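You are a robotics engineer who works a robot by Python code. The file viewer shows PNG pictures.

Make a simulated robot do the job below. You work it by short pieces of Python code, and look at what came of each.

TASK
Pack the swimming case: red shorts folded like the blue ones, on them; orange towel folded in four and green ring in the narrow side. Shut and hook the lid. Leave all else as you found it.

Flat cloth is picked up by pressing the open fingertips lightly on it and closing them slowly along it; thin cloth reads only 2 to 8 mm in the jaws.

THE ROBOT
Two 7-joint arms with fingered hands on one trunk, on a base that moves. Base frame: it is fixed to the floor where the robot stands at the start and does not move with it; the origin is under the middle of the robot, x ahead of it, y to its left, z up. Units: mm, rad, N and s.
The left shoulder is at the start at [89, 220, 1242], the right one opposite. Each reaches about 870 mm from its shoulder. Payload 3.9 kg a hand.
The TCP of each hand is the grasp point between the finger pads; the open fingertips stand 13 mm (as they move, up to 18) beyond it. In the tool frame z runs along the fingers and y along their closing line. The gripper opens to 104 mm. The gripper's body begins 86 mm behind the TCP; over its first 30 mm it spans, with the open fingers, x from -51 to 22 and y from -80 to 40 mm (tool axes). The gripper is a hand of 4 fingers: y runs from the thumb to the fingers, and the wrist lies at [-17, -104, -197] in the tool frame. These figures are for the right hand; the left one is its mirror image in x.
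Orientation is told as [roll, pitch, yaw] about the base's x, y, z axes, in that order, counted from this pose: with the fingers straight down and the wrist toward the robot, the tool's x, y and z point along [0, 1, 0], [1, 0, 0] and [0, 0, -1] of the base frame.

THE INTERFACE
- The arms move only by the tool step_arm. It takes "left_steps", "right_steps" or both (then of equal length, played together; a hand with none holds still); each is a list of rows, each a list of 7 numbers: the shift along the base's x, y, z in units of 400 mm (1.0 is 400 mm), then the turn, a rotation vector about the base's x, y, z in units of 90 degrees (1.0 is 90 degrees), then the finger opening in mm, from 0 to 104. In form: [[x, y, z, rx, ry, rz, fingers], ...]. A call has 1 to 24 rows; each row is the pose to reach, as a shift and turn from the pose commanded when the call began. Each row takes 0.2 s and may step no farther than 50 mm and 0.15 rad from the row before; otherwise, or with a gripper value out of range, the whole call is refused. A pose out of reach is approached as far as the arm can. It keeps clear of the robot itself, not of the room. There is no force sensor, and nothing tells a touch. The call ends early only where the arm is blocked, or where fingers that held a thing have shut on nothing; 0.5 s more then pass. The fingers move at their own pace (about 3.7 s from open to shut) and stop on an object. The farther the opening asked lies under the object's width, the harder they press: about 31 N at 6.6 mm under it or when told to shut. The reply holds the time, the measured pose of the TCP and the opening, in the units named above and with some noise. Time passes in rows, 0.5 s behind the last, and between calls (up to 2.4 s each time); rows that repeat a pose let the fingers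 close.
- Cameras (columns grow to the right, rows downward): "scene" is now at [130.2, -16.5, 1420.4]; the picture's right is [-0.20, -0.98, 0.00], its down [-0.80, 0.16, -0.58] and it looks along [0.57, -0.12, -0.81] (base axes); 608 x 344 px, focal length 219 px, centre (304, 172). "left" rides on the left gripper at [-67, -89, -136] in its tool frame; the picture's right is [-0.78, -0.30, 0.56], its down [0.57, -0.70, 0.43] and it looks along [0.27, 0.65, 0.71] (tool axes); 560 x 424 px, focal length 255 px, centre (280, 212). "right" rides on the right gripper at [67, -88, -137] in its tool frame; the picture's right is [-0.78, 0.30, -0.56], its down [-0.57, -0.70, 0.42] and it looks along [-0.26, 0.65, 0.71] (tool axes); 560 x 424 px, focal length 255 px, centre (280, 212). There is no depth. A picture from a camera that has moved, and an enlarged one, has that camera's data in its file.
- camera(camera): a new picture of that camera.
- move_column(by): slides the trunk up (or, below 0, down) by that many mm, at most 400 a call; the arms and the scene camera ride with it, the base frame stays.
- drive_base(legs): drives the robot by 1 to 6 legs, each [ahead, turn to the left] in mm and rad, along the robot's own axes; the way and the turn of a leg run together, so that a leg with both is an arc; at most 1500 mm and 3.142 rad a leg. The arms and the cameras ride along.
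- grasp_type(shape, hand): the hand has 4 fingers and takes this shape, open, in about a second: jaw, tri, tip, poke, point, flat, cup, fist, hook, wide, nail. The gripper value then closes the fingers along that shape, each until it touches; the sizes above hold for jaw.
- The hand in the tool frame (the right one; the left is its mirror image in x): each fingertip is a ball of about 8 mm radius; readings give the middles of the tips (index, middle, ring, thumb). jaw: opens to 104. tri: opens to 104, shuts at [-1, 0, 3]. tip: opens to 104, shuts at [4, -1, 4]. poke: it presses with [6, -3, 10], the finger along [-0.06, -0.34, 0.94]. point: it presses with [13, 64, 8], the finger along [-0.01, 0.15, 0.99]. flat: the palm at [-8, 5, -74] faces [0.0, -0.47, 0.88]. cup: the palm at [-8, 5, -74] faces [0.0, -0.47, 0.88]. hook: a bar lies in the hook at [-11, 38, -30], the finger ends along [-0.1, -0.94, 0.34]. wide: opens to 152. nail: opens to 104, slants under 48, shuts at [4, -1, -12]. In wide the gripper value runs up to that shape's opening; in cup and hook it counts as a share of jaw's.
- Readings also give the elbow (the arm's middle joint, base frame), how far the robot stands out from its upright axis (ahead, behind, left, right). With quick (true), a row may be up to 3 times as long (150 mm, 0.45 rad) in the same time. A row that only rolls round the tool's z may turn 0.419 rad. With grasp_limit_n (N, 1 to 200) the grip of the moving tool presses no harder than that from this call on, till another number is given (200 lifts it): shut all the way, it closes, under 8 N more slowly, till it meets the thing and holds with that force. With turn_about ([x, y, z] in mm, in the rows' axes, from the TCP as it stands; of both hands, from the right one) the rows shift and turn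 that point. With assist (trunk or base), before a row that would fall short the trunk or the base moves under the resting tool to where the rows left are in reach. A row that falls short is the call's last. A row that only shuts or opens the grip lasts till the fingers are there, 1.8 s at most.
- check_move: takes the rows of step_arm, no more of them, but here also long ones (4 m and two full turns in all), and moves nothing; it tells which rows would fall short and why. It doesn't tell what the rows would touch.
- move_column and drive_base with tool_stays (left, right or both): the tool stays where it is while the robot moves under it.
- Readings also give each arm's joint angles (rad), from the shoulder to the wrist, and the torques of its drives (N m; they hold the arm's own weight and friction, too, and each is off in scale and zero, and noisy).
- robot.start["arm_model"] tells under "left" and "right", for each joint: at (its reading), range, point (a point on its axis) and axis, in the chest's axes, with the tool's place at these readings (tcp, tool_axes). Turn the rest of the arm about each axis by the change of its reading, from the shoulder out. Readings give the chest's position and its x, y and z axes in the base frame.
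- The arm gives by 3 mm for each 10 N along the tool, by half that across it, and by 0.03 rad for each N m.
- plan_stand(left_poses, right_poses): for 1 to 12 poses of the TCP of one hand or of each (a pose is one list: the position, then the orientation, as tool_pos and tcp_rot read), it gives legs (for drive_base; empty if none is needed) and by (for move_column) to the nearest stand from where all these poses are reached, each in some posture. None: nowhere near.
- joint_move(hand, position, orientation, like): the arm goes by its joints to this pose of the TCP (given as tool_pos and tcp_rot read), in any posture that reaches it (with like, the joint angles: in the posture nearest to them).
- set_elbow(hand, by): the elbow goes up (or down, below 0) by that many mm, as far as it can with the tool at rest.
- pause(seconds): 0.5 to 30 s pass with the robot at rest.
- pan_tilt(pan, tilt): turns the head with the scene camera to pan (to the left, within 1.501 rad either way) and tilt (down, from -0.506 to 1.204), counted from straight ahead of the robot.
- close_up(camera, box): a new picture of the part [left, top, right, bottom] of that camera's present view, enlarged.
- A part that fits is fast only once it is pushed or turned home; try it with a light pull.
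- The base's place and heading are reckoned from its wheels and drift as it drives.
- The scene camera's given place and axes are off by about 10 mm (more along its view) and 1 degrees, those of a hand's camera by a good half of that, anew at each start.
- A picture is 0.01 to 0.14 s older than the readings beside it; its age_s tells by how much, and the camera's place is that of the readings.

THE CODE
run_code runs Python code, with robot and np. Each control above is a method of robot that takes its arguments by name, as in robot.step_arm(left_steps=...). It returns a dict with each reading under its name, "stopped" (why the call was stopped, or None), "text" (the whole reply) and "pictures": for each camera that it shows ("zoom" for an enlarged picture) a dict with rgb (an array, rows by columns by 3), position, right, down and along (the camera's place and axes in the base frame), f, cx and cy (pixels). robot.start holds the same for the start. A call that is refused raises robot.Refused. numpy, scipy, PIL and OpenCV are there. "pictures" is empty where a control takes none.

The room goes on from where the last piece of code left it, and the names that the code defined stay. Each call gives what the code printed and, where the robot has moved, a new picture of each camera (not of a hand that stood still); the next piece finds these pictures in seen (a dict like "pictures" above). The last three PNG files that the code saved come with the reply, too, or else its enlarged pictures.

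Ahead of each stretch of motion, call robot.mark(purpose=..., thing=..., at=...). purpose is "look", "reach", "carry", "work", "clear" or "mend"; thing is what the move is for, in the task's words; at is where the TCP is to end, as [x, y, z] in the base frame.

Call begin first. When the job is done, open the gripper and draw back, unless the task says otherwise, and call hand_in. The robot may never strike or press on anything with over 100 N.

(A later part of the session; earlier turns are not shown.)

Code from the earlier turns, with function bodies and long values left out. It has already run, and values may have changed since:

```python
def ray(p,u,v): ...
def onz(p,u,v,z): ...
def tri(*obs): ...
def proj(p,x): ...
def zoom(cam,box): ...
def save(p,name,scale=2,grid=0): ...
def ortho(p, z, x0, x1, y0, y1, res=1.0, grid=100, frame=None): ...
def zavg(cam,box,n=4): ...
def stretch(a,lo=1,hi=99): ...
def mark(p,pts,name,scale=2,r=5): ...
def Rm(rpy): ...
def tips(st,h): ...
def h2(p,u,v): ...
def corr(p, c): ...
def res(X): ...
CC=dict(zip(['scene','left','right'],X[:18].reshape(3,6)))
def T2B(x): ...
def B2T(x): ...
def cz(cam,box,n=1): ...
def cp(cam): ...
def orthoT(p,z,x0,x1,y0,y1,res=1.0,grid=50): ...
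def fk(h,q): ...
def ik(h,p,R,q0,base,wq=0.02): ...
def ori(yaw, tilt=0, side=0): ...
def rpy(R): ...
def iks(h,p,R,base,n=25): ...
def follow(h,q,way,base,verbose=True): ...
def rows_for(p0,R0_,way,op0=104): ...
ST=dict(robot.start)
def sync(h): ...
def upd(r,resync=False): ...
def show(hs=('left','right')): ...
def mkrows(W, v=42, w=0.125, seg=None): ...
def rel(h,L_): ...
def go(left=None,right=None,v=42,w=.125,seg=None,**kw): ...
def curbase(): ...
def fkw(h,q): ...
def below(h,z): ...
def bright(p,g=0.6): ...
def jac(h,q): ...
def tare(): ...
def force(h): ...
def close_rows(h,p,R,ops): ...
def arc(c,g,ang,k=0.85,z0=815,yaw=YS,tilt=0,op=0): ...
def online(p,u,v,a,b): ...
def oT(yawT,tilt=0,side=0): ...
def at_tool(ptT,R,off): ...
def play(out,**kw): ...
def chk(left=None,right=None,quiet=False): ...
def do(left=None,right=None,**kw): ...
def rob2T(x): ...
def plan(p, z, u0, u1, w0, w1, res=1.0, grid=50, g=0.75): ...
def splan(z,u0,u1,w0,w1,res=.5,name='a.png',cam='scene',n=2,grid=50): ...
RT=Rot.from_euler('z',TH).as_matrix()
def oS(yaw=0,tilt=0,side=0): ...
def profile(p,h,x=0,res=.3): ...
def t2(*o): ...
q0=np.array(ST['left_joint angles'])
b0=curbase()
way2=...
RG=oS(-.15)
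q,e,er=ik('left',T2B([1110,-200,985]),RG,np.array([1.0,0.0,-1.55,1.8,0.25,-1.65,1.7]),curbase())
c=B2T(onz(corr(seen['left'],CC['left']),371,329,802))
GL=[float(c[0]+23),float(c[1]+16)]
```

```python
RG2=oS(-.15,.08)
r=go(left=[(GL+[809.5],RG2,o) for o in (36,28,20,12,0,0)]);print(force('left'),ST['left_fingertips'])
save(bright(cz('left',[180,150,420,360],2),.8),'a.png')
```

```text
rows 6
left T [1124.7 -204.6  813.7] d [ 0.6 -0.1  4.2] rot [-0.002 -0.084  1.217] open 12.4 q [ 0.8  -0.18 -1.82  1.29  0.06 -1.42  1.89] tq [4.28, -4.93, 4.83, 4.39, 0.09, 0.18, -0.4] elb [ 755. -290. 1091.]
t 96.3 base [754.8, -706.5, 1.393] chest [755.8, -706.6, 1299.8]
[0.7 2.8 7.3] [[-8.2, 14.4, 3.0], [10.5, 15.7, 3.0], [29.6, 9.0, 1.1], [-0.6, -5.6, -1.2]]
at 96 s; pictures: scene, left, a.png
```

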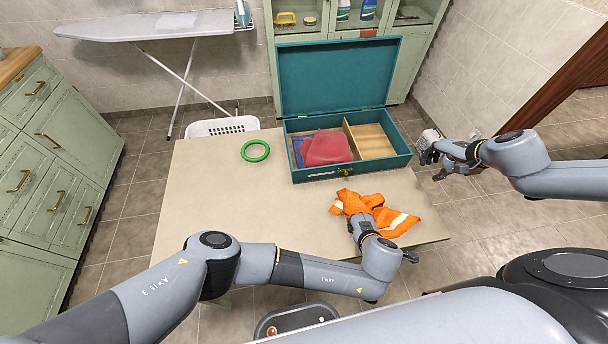

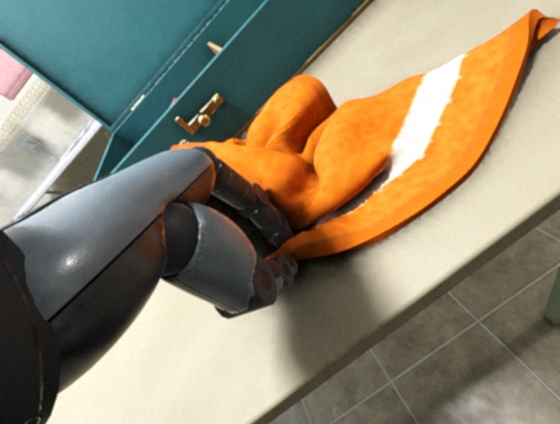

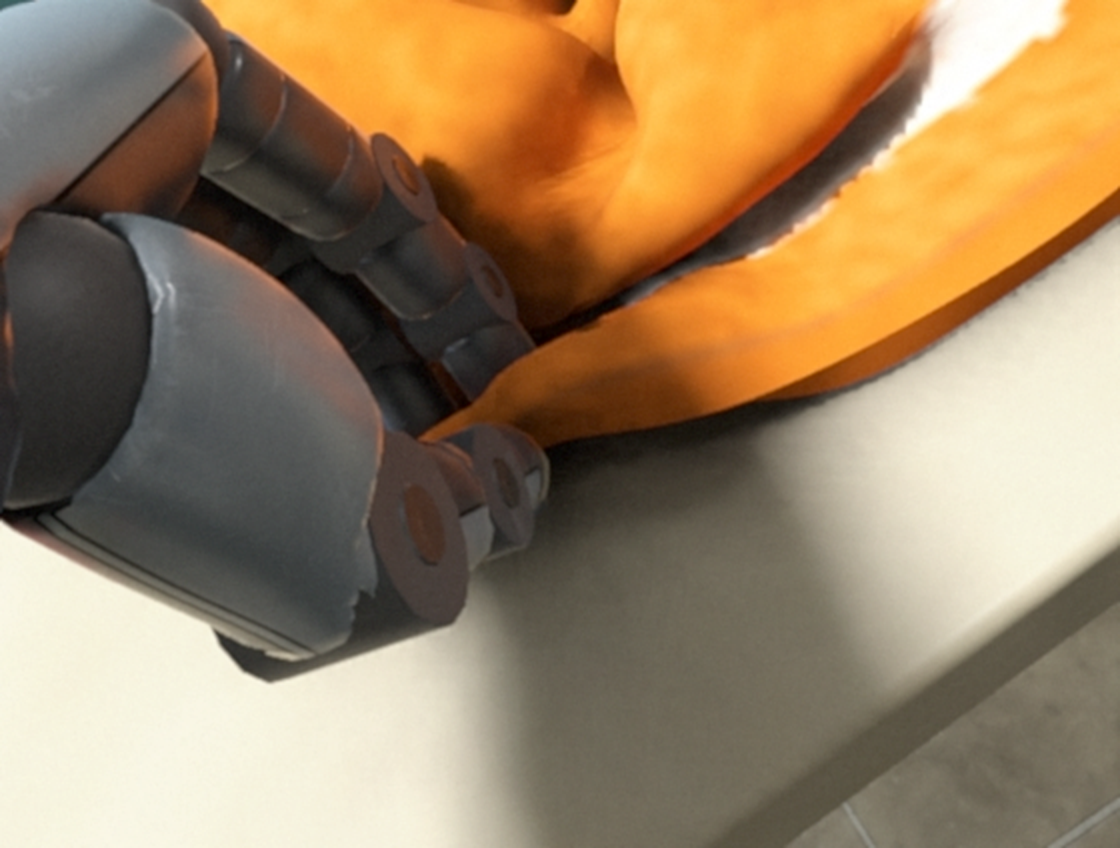

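```python
robot.mark(purpose='work',thing='orange towel',at=T2B([800,-30,1240]).tolist())
r=do(left=[([1110,-200,900],oS(-.15,.05),0),([1030,-160,1060],oS(-.1,.05),0),([900,-80,1190],oS(0,.1),0),([800,-20,1250],oS(0,.15),0)],v=38)
save(cz('scene',[180,60,440,260],2),'a.png')
```

```text
rows 18
left T [ 799.7  -19.6 1250.1] d [-0.3  0.4  0.1] rot [-0.003 -0.149  1.366] open 7.0 q [ 1.27  1.09 -0.9   2.35  0.96 -1.64  1.4 ] tq [12.21, 3.34, 9.58, 0.25, -1.64, 0.29, -0.19] elb [ 460. -247. 1323.]
t 100.5 base [754.8, -706.5, 1.393] chest [756.3, -705.5, 1299.2]
at 101 s; pictures: scene, left, a.png
```

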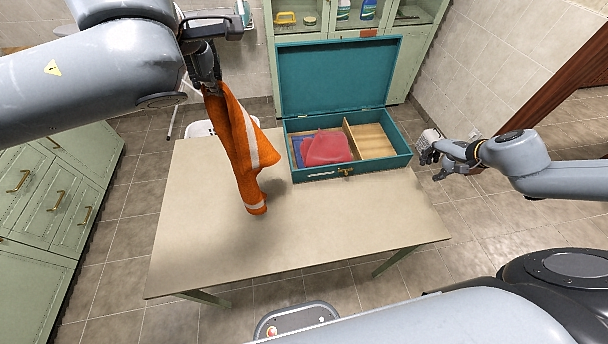

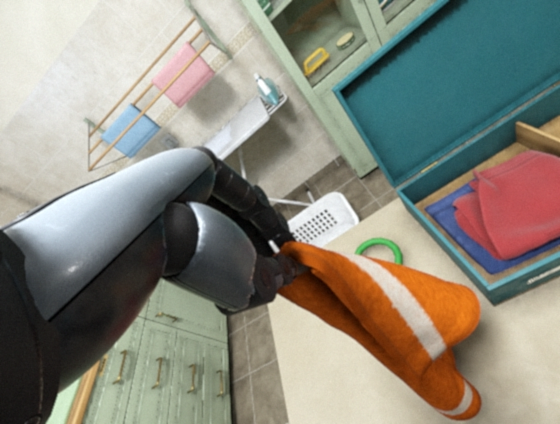

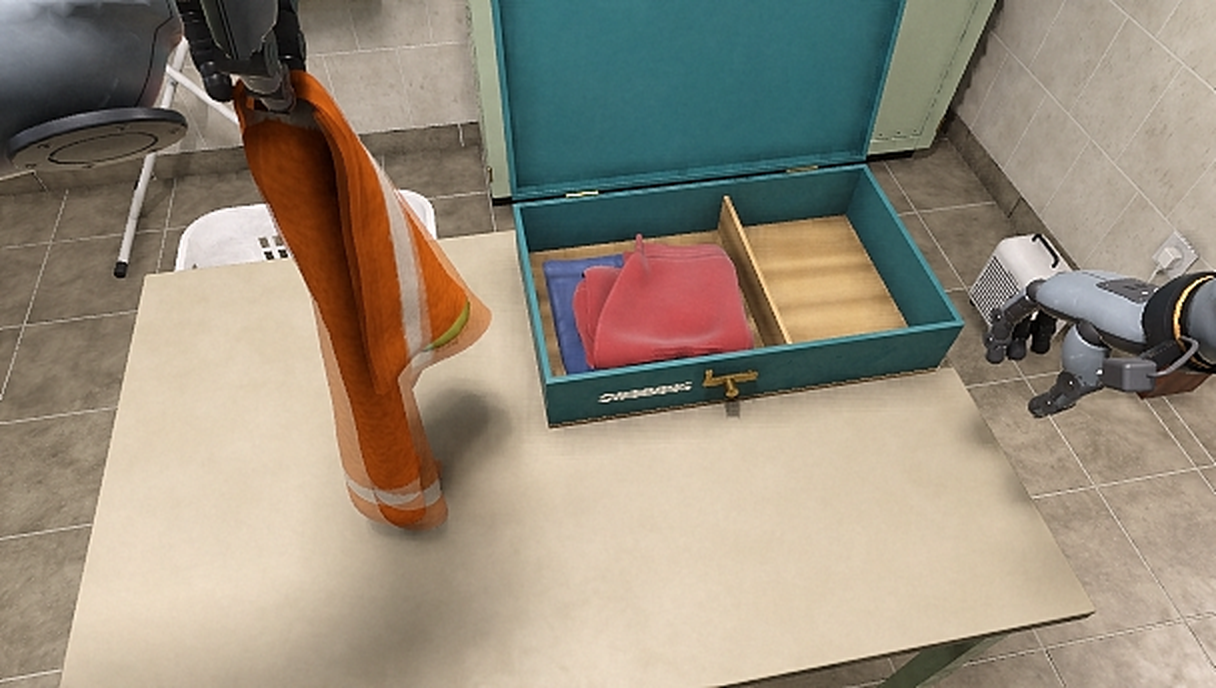

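```python
Hs=cz('scene',[200,100,320,225],1);save(bright(Hs,.75),'a.png')
Hl=cz('left',[300,230,520,424],1);save(bright(Hl,.75),'b.png')
Hr=cp('right');save(bright(Hr,.75),'c.png')
```

```text
at 105 s; pictures: a.png, b.png, c.png
```

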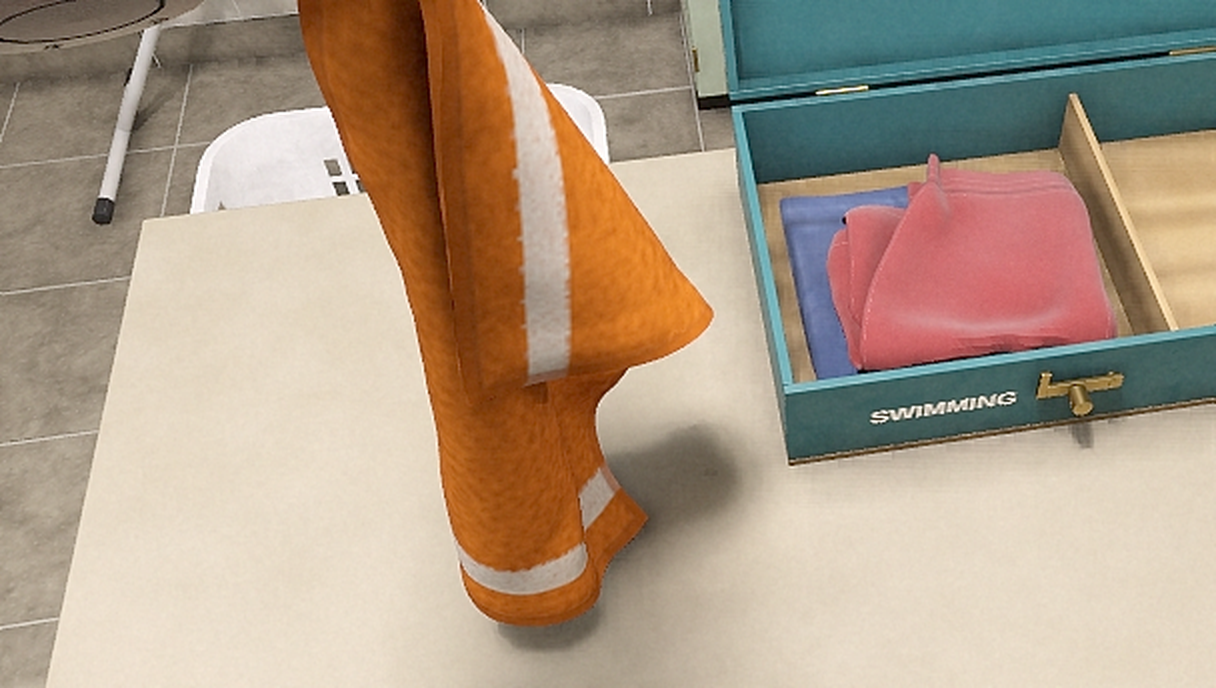

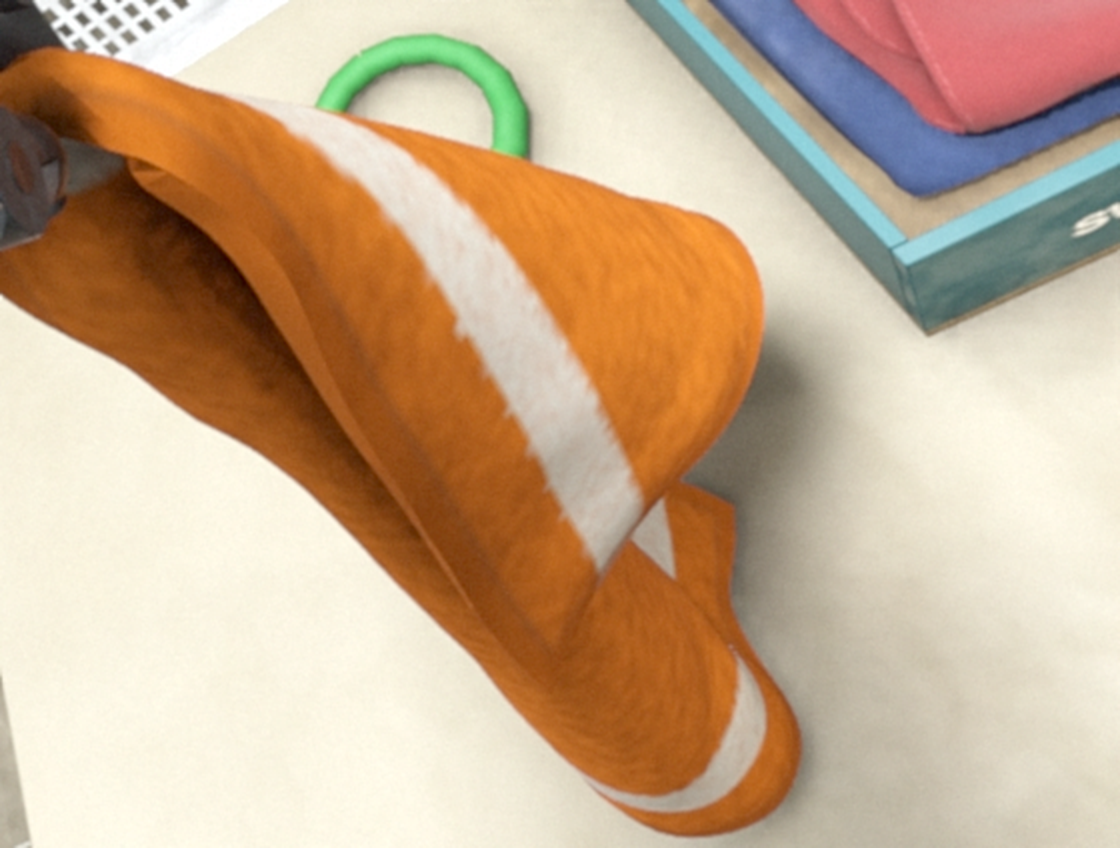

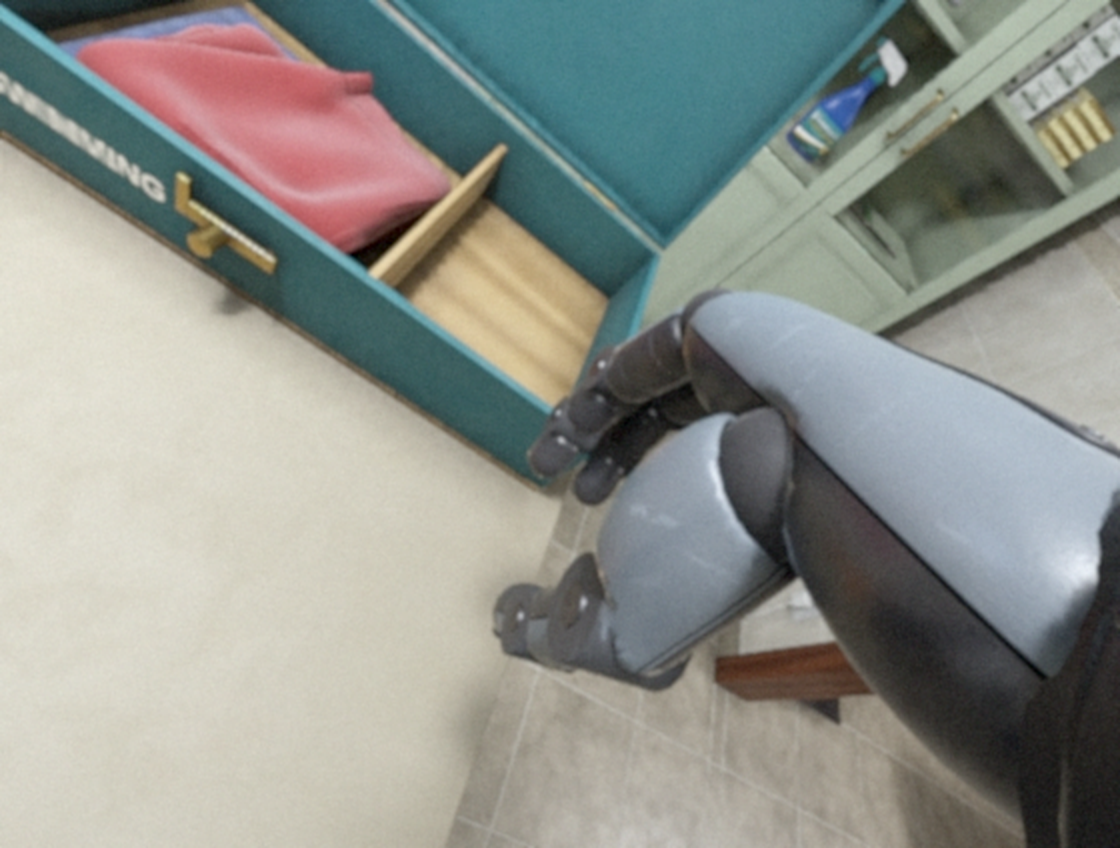

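```python
Hs2=cz('scene',[232,140,292,190],2);save(stretch(bright(Hs2,.6)['rgb'],0,75),'a.png')
Hl2=cz('left',[385,310,485,400],3);save(stretch(bright(Hl2,.6)['rgb'],0,70),'b.png')
for n,a,b in [('corner',(472,405),(555,680)),('stripe1',(528,385),(597,570)),('stripe2',(570,377),(642,503)),('cone',(712,317),(760,300)),('low corner',(648,517),(735,505)),('low stripe',(585,545),(735,650)),('bottom',(540,625),(730,830))]:
    print(n,t2((Hs,*a),(Hl,*b)))
```

```text
corner (array([ 795.,  -71., 1043.]), [4.0, 4.0])
stripe1 (array([ 816.,  -51., 1027.]), [2.4, 2.4])
stripe2 (array([ 833.,  -39., 1013.]), [2.0, 2.0])
cone (array([898.,  -2., 998.]), [6.5, 6.5])
low corner (array([848.,  -1., 806.]), [0.4, 0.4])
low stripe (array([819., -53., 872.]), [4.5, 4.5])
bottom (array([788., -91., 857.]), [3.0, 3.0])
at 107 s; pictures: a.png, b.png
```

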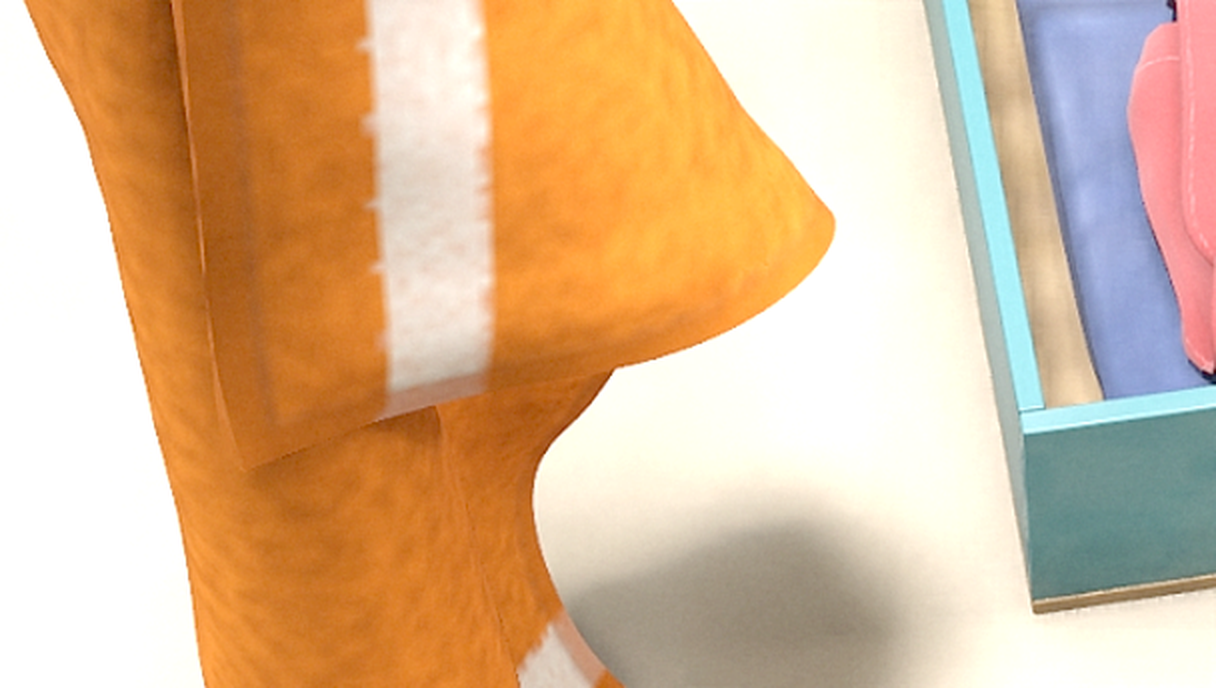

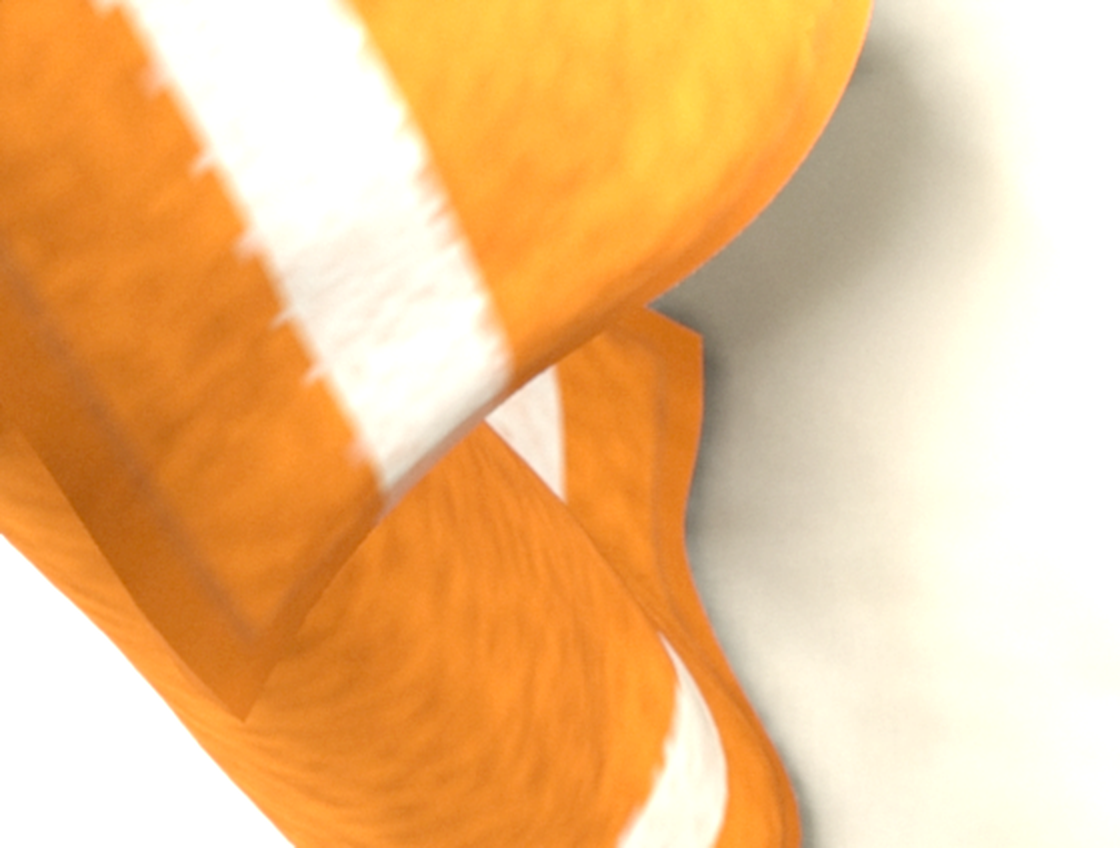

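```python
print(t2((Hs2,247,468),(Hl2,246,720)),t2((Hs2,385,417),(Hl2,385,512)),t2((Hs2,485,392),(Hl2,515,392)))
def RfromT(z,x):
    z=np.array(z,float);z/=np.linalg.norm(z);x=np.array(x,float);x-=z*(x@z);x/=np.linalg.norm(x)
    return RT@np.stack([x,np.cross(z,x),z],1)
def shake(hdg,pitch=0): return RfromT([np.cos(hdg)*np.cos(pitch),np.sin(hdg)*np.cos(pitch),np.sin(pitch)],[0,0,1])
ql=np.array(ST['left_joint angles']);qr=np.array(ST['right_joint angles'])
for yw in (1.2,1.57):
    follow('left',ql,[(T2B([830,-30,1255]),oS(yw,0.1)),(T2B([690,0,1230]),oS(0,0.1))],curbase())
chk(left=[([830,-30,1255],oS(1.57,.1),0)])
for hdg in (1.9,2.25):
    Rh=shake(hdg,-.1);c=np.array([860,-45,1015.]);d=B2T(Rh[:,2])
    Wp=[(c-d*110,Rh,40),(c,Rh,40),([900,-20,1150],oS(.3,.5,.4),0),([910,0,1230],oS(0,.1),0)]
    follow('right',qr,[(T2B(p),R) for p,R,o in Wp],curbase())
    chk(right=Wp[:2])
```

```text
(array([ 791.,  -68., 1038.]), [0.0, 0.0]) (array([ 814.,  -54., 1029.]), [0.0, 0.0]) (array([ 833.,  -48., 1024.]), [0.6, 0.6])
left [ 830.  -30. 1255.] err 0 [ 2.08  0.72 -1.57  1.87  1.75 -1.99  2.6 ] elbow [ 613. -217. 1484.]
left [ 690.    0. 1230.] err 0 [ 1.87  1.6  -1.67  2.38  1.17 -1.08  1.31] elbow [ 412. -360. 1431.]
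left [ 830.  -30. 1255.] err 0 [ 2.22  0.59 -1.74  1.65  2.04 -1.99  2.82] elbow [ 659. -228. 1508.]
left [ 690.    0. 1230.] err 0 [ 2.09  1.59 -1.92  2.38  1.18 -1.01  1.33] elbow [ 419. -365. 1450.]
13 rows; ['every row is in reach']
right [ 895. -149. 1026.] err 18 [-0.31  0.25 -1.09  1.94 -1.57 -1.37  2.98] elbow [1150. -543. 1022.]
right [ 860.  -45. 1015.] err 16 [-0.18 -0.02 -0.87  1.66 -1.57 -1.15  2.98] elbow [1077. -498. 1012.]
right [ 900.  -20. 1150.] err 3 [ 0.58  1.19 -0.89  2.4   0.16 -0.71  1.49] elbow [1346. -322. 1214.]
right [ 910.    0. 1230.] err 0 [ 1.28  0.93 -0.95  2.22  0.9  -1.71  1.44] elbow [1252. -198. 1305.]
18 rows; ['right hand would fall short: row 6, 7, 8, 9, 10, 11, 12, 13, 14, 15, 16, 17, 18 (row 6: joint 1, 4, 7 at its end (1 is at the shoulder); short by 11.0 mm and 0.035 rad; another posture of the arm reaches the last pose; with assist the robot looks for a place from which the rows are in reach)']
right [ 929. -130. 1026.] err 25 [-0.62  0.31 -0.72  2.14 -1.57 -0.58  2.98] elbow [1164. -625. 1061.]
right [ 860.  -45. 1015.] err 14 [-0.32  0.08 -0.72  1.81 -1.57 -0.62  2.98] elbow [1107. -538. 1017.]
right [ 900.  -20. 1150.] err 0 [ 0.61  1.21 -0.93  2.39  0.14 -0.69  1.53] elbow [1348. -319. 1224.]
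right [ 910.    0. 1230.] err 0 [ 1.31  0.95 -0.98  2.23  0.92 -1.69  1.46] elbow [1255. -199. 1314.]
17 rows; ['right hand would fall short: row 6, 7, 8, 9, 10, 11, 12, 13, 14, 15, 16, 17 (row 6: joint 3, 7 at its end (1 is at the shoulder); short by 9.0 mm and 0.052 rad; another posture of the arm reaches the last pose; with assist the robot looks for a place from which the rows are in reach)']
at 107 s; pictures: scene
```

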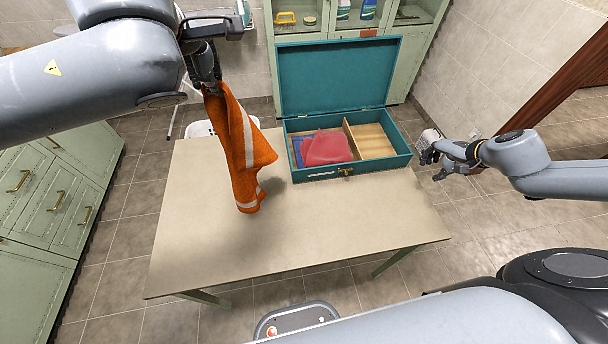

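```python
robot.mark(purpose='work',thing='orange towel',at=T2B([830,-20,1250]).tolist())
r=do(left=[([815,-20,1262],oS(.8,.12),0),([830,-20,1248],oS(1.57,.1),0)],w=.115)
Hs=cz('scene',[200,100,320,225],1);save(bright(Hs,.7),'a.png')
```

```text
rows 14
left T [ 830.5  -19.8 1248.9] d [0.5 0.2 0.9] rot [-0.002 -0.099  2.939] open 4.2 q [ 2.16  0.58 -1.7   1.61  1.98 -2.01  2.82] tq [13.4, 7.22, 7.74, -3.59, -1.32, -0.47, -0.15] elb [ 657. -219. 1493.]
t 110.2 base [754.8, -706.5, 1.393] chest [756.4, -705.6, 1299.3]
at 110 s; pictures: scene, left, a.png
```

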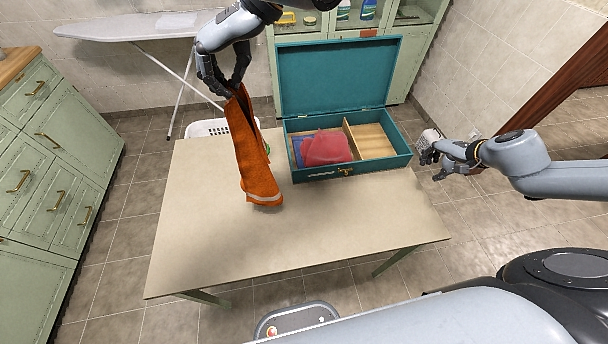

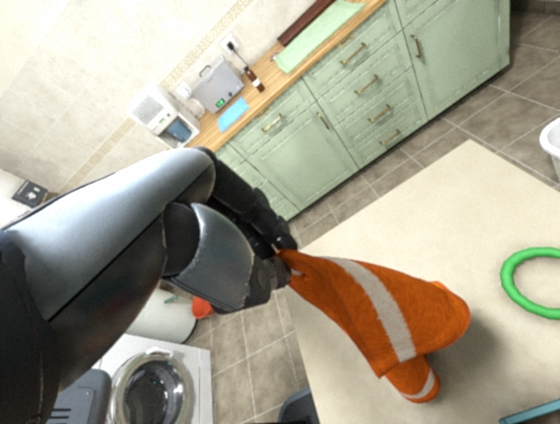

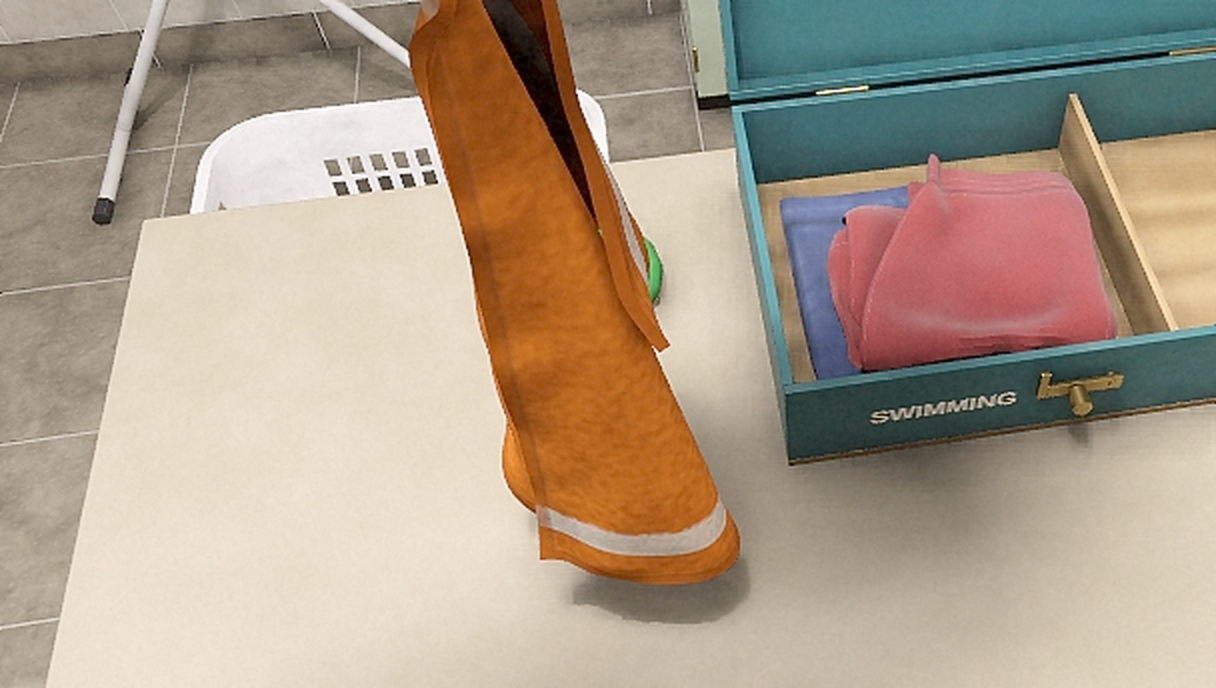

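```python
Hs=cz('scene',[215,75,300,215],1);save(bright(Hs,.65),'a.png')
Hs2=cz('scene',[240,125,300,180],1);save(bright(Hs2,.6),'b.png')
Hl=cz('left',[260,220,490,424],1);save(bright(Hl,.65),'c.png')
```

```text
at 113 s; pictures: a.png, b.png, c.png
```

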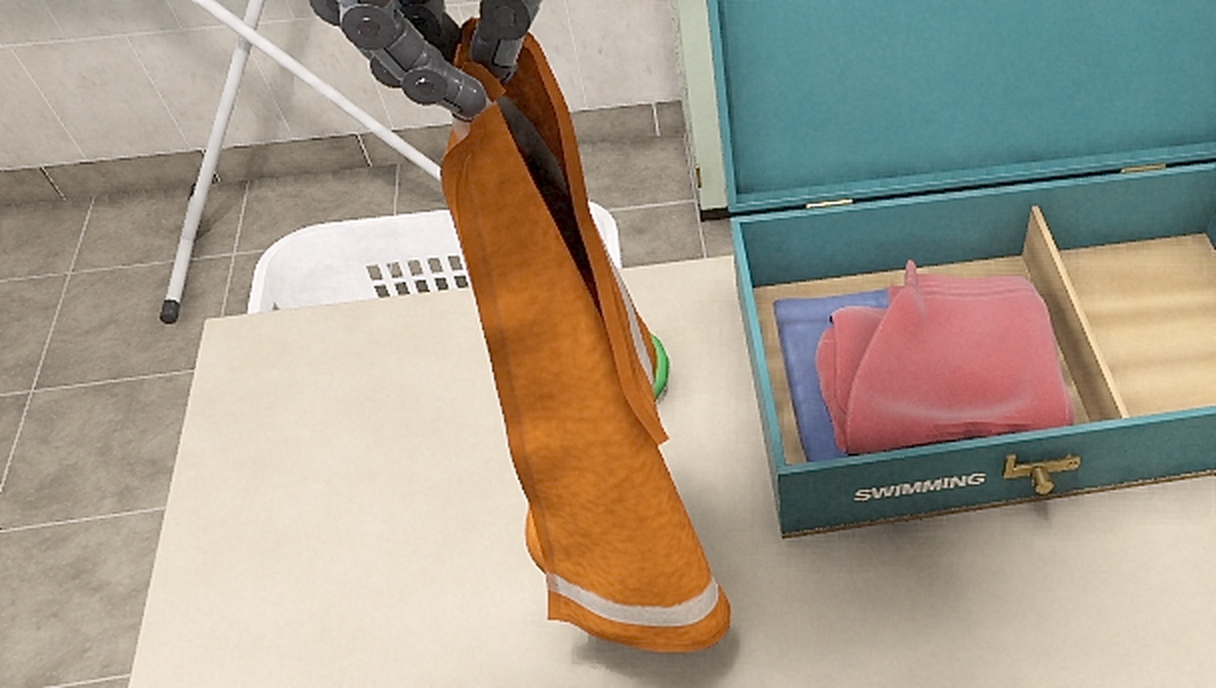

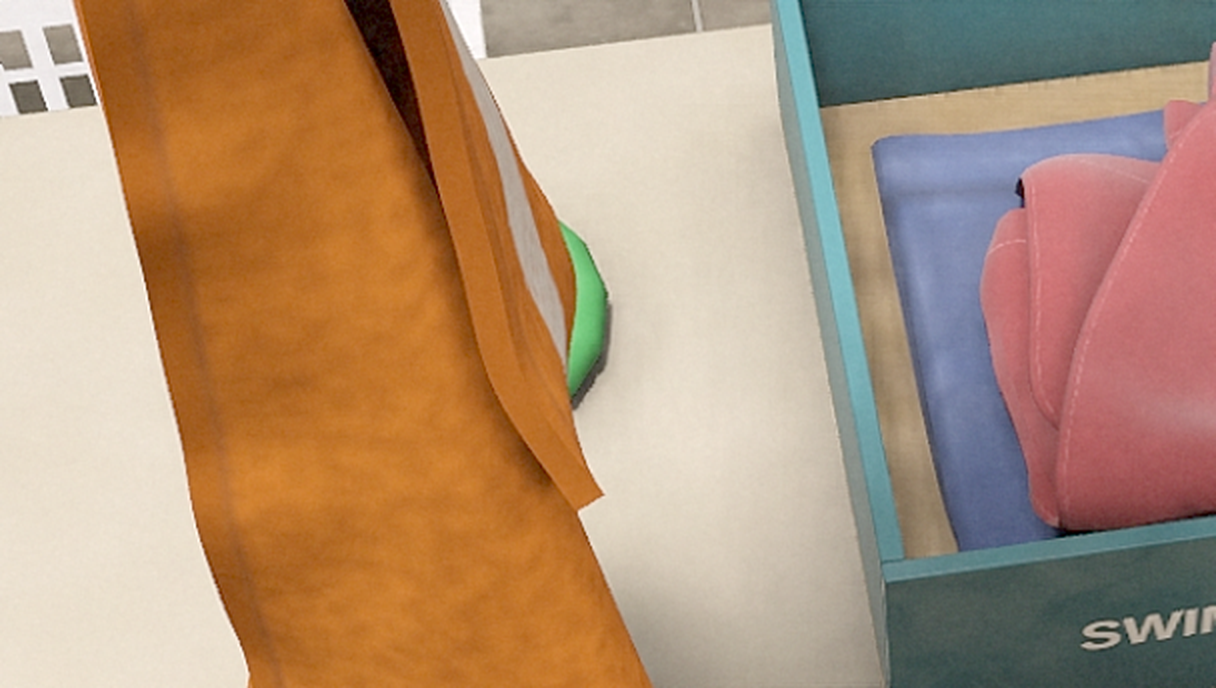

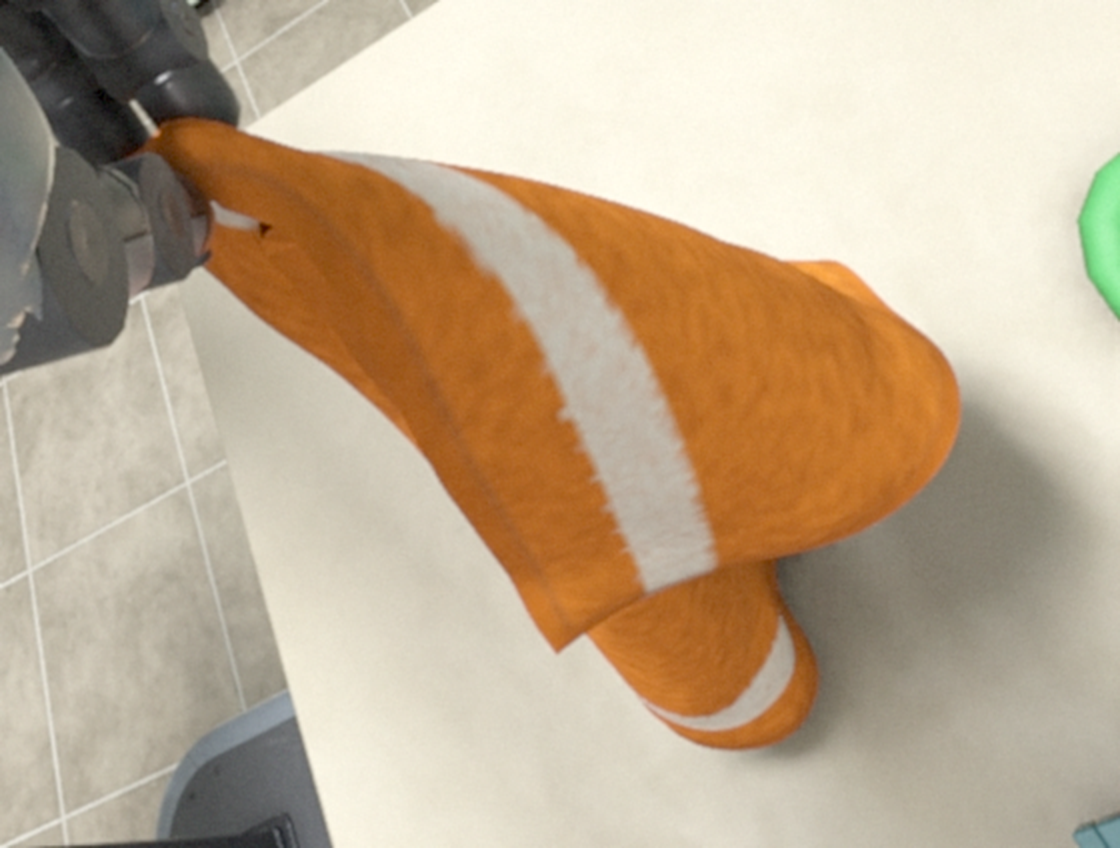

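```python
print(t2((Hs2,592,503),(Hl,557,653)),t2((Hs2,570,375),(Hl,648,594)),t2((Hs2,567,345),(Hl,717,567)),t2((Hs,738*0+718,585),(Hl,780,615)))
for P_,yw in (([950,-70,1170],1.57),([950,-70,1170],1.3),([960,-50,1150],1.4)):
    chk(left=[([860,-30,1205],oS(yw,.1),0),(P_,oS(yw,.1),0)])
for hdg in (1.7,2.0):
    Rh=shake(hdg,-.3);c=np.array([985,-75,960.]);d=B2T(Rh[:,2])
    print(hdg)
    for q in iks('right',T2B(c),Rh,curbase(),14):
        pre_q,e,er=ik('right',T2B(c-d*90),Rh,q,curbase())
        print(q.round(2),B2T(fkw('right',q)[2][3]).round(),pre_q.round(2),round(e))
```

```text
(array([ 874.,  -53., 1036.]), [1.1, 1.1]) (array([ 872.,  -22., 1042.]), [1.8, 1.8]) (array([ 871.,   -4., 1032.]), [2.1, 2.1]) (array([874., -23., 837.]), [17.9, 17.9])
5 rows; ['every row is in reach']
6 rows; ['every row is in reach']
5 rows; ['every row is in reach']
1.7
[ 1.72  0.06 -2.33  1.81 -2.23  1.81  1.21] [ 998. -171. 1315.] [ 1.71  0.   -2.27  2.01 -2.12  1.99  1.4 ] 0
[ 0.44  0.66 -1.26  2.12  2.43  1.97 -0.09] [1245. -323. 1085.] [ 0.12  0.69 -1.25  2.38  2.09  1.99 -0.26] 0
[-0.08  0.43 -0.89  2.15  2.03  1.57 -0.38] [1204. -467. 1026.] [-0.24  0.55 -1.03  2.38  1.87  1.67 -0.38] 0
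[ 1.7   0.08 -2.32  1.81 -2.25  1.83  1.19] [1003. -169. 1312.] [ 1.71  0.   -2.27  2.01 -2.12  1.99  1.4 ] 0
[ 1.76  0.01 -2.36  1.8  -2.17  1.76  1.24] [ 982. -177. 1321.] [ 1.75 -0.03 -2.29  2.   -2.08  1.95  1.42] 0
[ 0.5   0.64 -1.58  1.88 -0.63 -1.99 -2.83] [1238. -316. 1085.] [ 0.18  0.68 -1.49  2.05 -0.99 -1.99 -2.98] 2
[ 0.29  0.59 -1.37  1.84 -0.84 -1.86 -2.98] [1234. -368. 1057.] [ 0.18  0.68 -1.49  2.05 -0.99 -1.99 -2.98] 2
2.0
[ 1.54  0.37 -2.26  2.04 -2.84  1.93  0.95] [1097. -154. 1292.] [ 1.72  0.02 -2.45  2.19 -2.43  1.99  1.45] 0
[ 0.83  0.84 -1.96  2.03 -0.54 -1.83 -2.61] [1271. -259. 1166.] [ 0.77  0.97 -2.1   2.24 -0.72 -1.98 -2.61] 0
[ 0.58  0.87 -1.71  2.   -0.72 -1.72 -2.78] [1289. -310. 1131.] [ 0.49  1.03 -1.82  2.22 -0.89 -1.83 -2.77] 0
[-0.55  0.18 -0.52  2.26  2.01  0.73 -0.67] [1136. -602. 1043.] [-0.95  0.17 -0.5   2.49  1.89  0.51 -0.63] 0
[-0.77 -0.19 -0.4   2.24  2.05  0.34 -0.95] [1025. -635. 1072.] [-1.1  -0.1  -0.44  2.48  2.01  0.22 -0.86] 0
[-0.53  0.15 -0.59  1.89 -1.56 -0.71  2.98] [1125. -597. 1039.] [-0.79  0.32 -0.62  2.16 -1.57 -0.72  2.98] 4
[-0.78 -0.29 -0.34  1.92 -2.22 -0.25 -2.98] [1000. -627. 1077.] [-1.03 -0.04 -0.41  2.16 -2.18 -0.3  -2.87] 0
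[ 0.23  0.81 -1.35  1.97 -0.94 -1.51 -2.98] [1289. -389. 1087.] [ 0.09  1.   -1.42  2.19 -1.08 -1.6  -2.94] 0
[ 1.12  0.74 -2.24  2.06 -0.3  -1.93 -2.37] [1232. -207. 1211.] [ 0.79  0.96 -2.12  2.24 -0.7  -1.99 -2.6 ] 0
[ 0.21  0.84 -1.11  2.26  2.34  1.53 -0.17] [1296. -387. 1095.] [ 0.58  1.05 -1.62  2.49  2.41  1.9   0.08] 0
[-0.3   0.51 -0.7   2.27  2.11  1.08 -0.47] [1228. -530. 1044.] [-0.91  0.22 -0.51  2.49  1.89  0.57 -0.59] 1
at 113 s; pictures: scene
```

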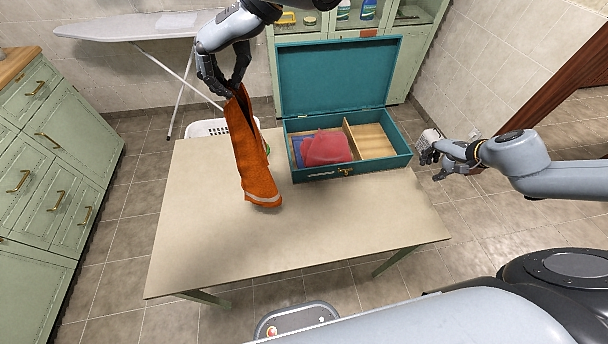

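```python
robot.mark(purpose='work',thing='orange towel',at=T2B([955,-20,1175]).tolist())
r=do(left=[([865,-20,1200],oS(1.65,.1),0),([955,-20,1175],oS(1.75,.1),0)],v=22)
Hs=cz('scene',[225,85,360,225],1);save(bright(Hs,.65),'a.png')
Hl=cz('left',[260,220,520,424],1);save(bright(Hl,.65),'c.png')
```

```text
5 rows; ["left hand would fall short: row 5 (row 5: the arm would meet the robot's body; short by 9.0 mm and 0.0 rad; the last pose is in reach with the trunk moved by 50.0 mm; with assist the robot looks for a place from which the rows are in reach)"]
Traceback (most recent call last):
  File "code68", line 3, in <module>
    r=do(left=[([865,-20,1200],oS(1.65,.1),0),([955,-20,1175],oS(1.75,.1),0)],v=22)
  File "code36", line 26, in do
    assert chk(left,right,True),'not in reach'
           ~~~^^^^^^^^^^^^^^^^^
AssertionError: not in reach
at 113 s; pictures: scene
```

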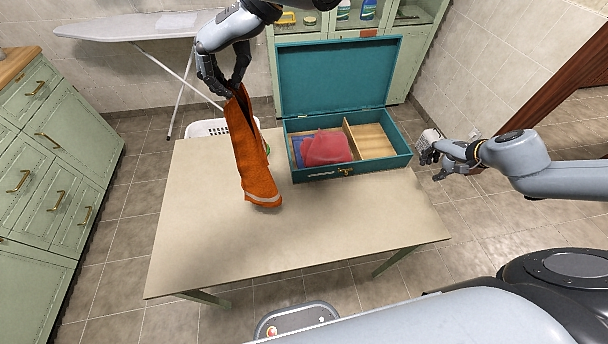

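```python
r=do(left=[([865,-22,1200],oS(1.57,.1),0),([950,-25,1175],oS(1.57,.1),0)],v=22)
Hs=cz('scene',[225,85,360,225],1);save(bright(Hs,.65),'a.png')
Hl=cz('left',[260,220,520,424],1);save(bright(Hl,.65),'c.png')
```

```text
rows 8
left T [ 949.8  -25.2 1175.2] d [-0.2 -0.2  0.2] rot [ 0.    -0.099  2.937] open 3.1 q [ 2.16  0.11 -1.79  1.22  2.09 -1.92  2.84] tq [13.93, 10.34, 5.93, -4.21, -1.15, -0.5, -0.21] elb [ 782. -220. 1450.]
t 115.5 base [754.8, -706.5, 1.393] chest [756.0, -705.6, 1300.5]
at 116 s; pictures: scene, left, a.png, c.png
```

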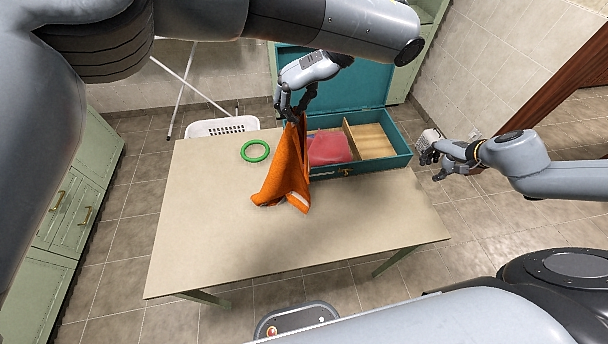

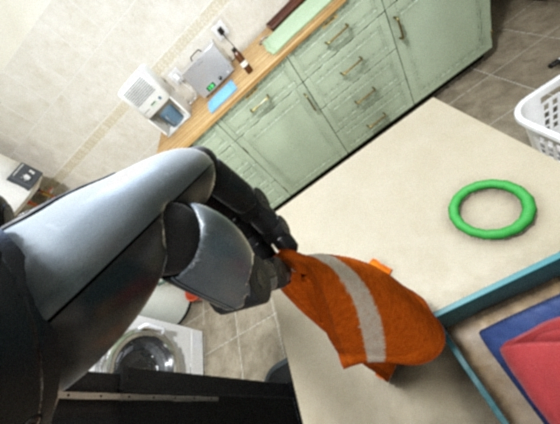

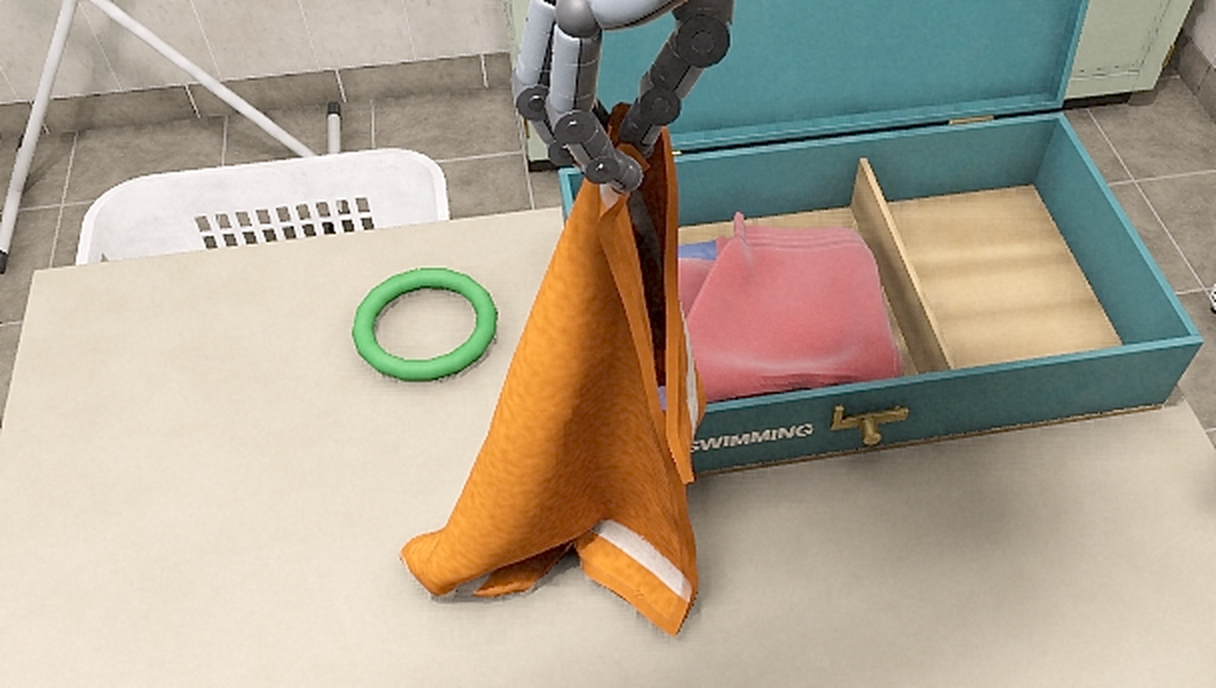

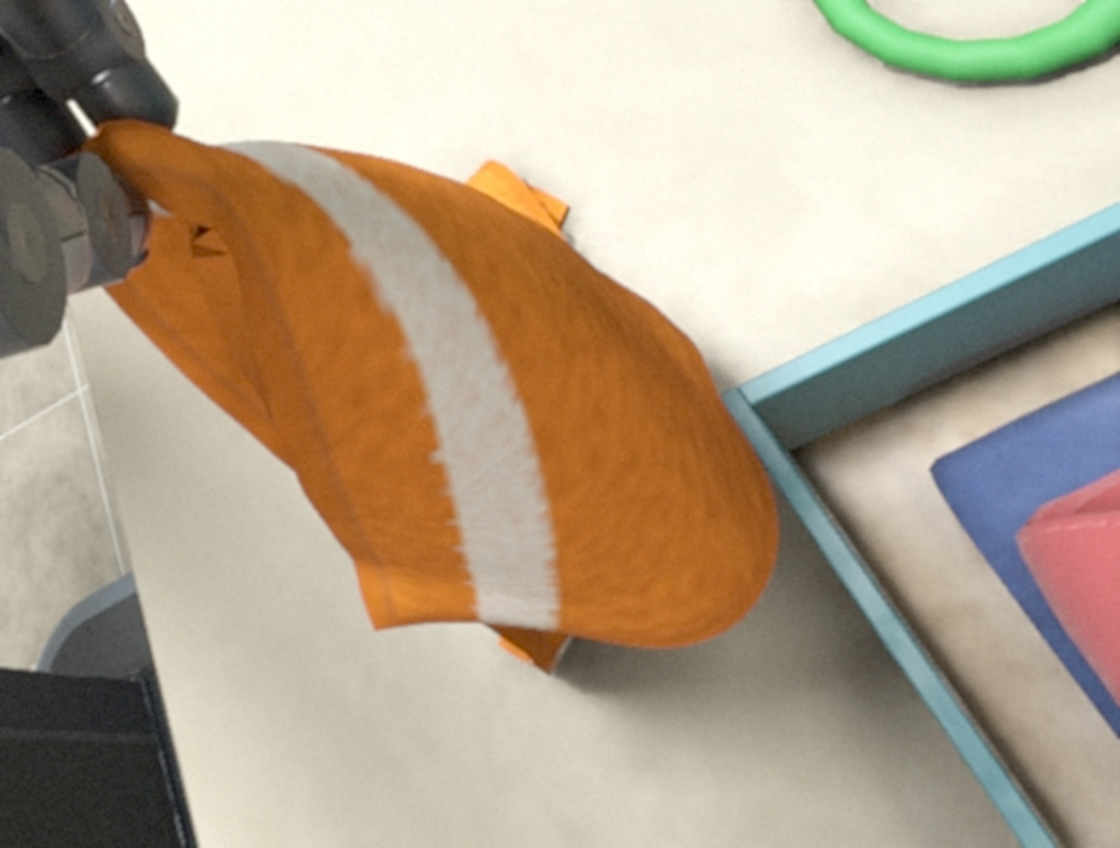

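```python
Hs2=cz('scene',[275,150,335,220],2);save(bright(Hs2,.6),'a.png')
Hl2=cz('left',[310,290,430,390],2);save(stretch(bright(Hl2,.6)['rgb'],0,80),'b.png')
print(t2((Hs,688,482),(Hl,377,629)),t2((Hs,696,437),(Hl,480,622)),t2((Hs,698,412),(Hl,558,630)))
```

```text
(array([977., -85., 971.]), [0.4, 0.4]) (array([987., -56., 973.]), [0.4, 0.4]) (array([994., -37., 971.]), [1.3, 1.3])
at 117 s; pictures: a.png, b.png
```

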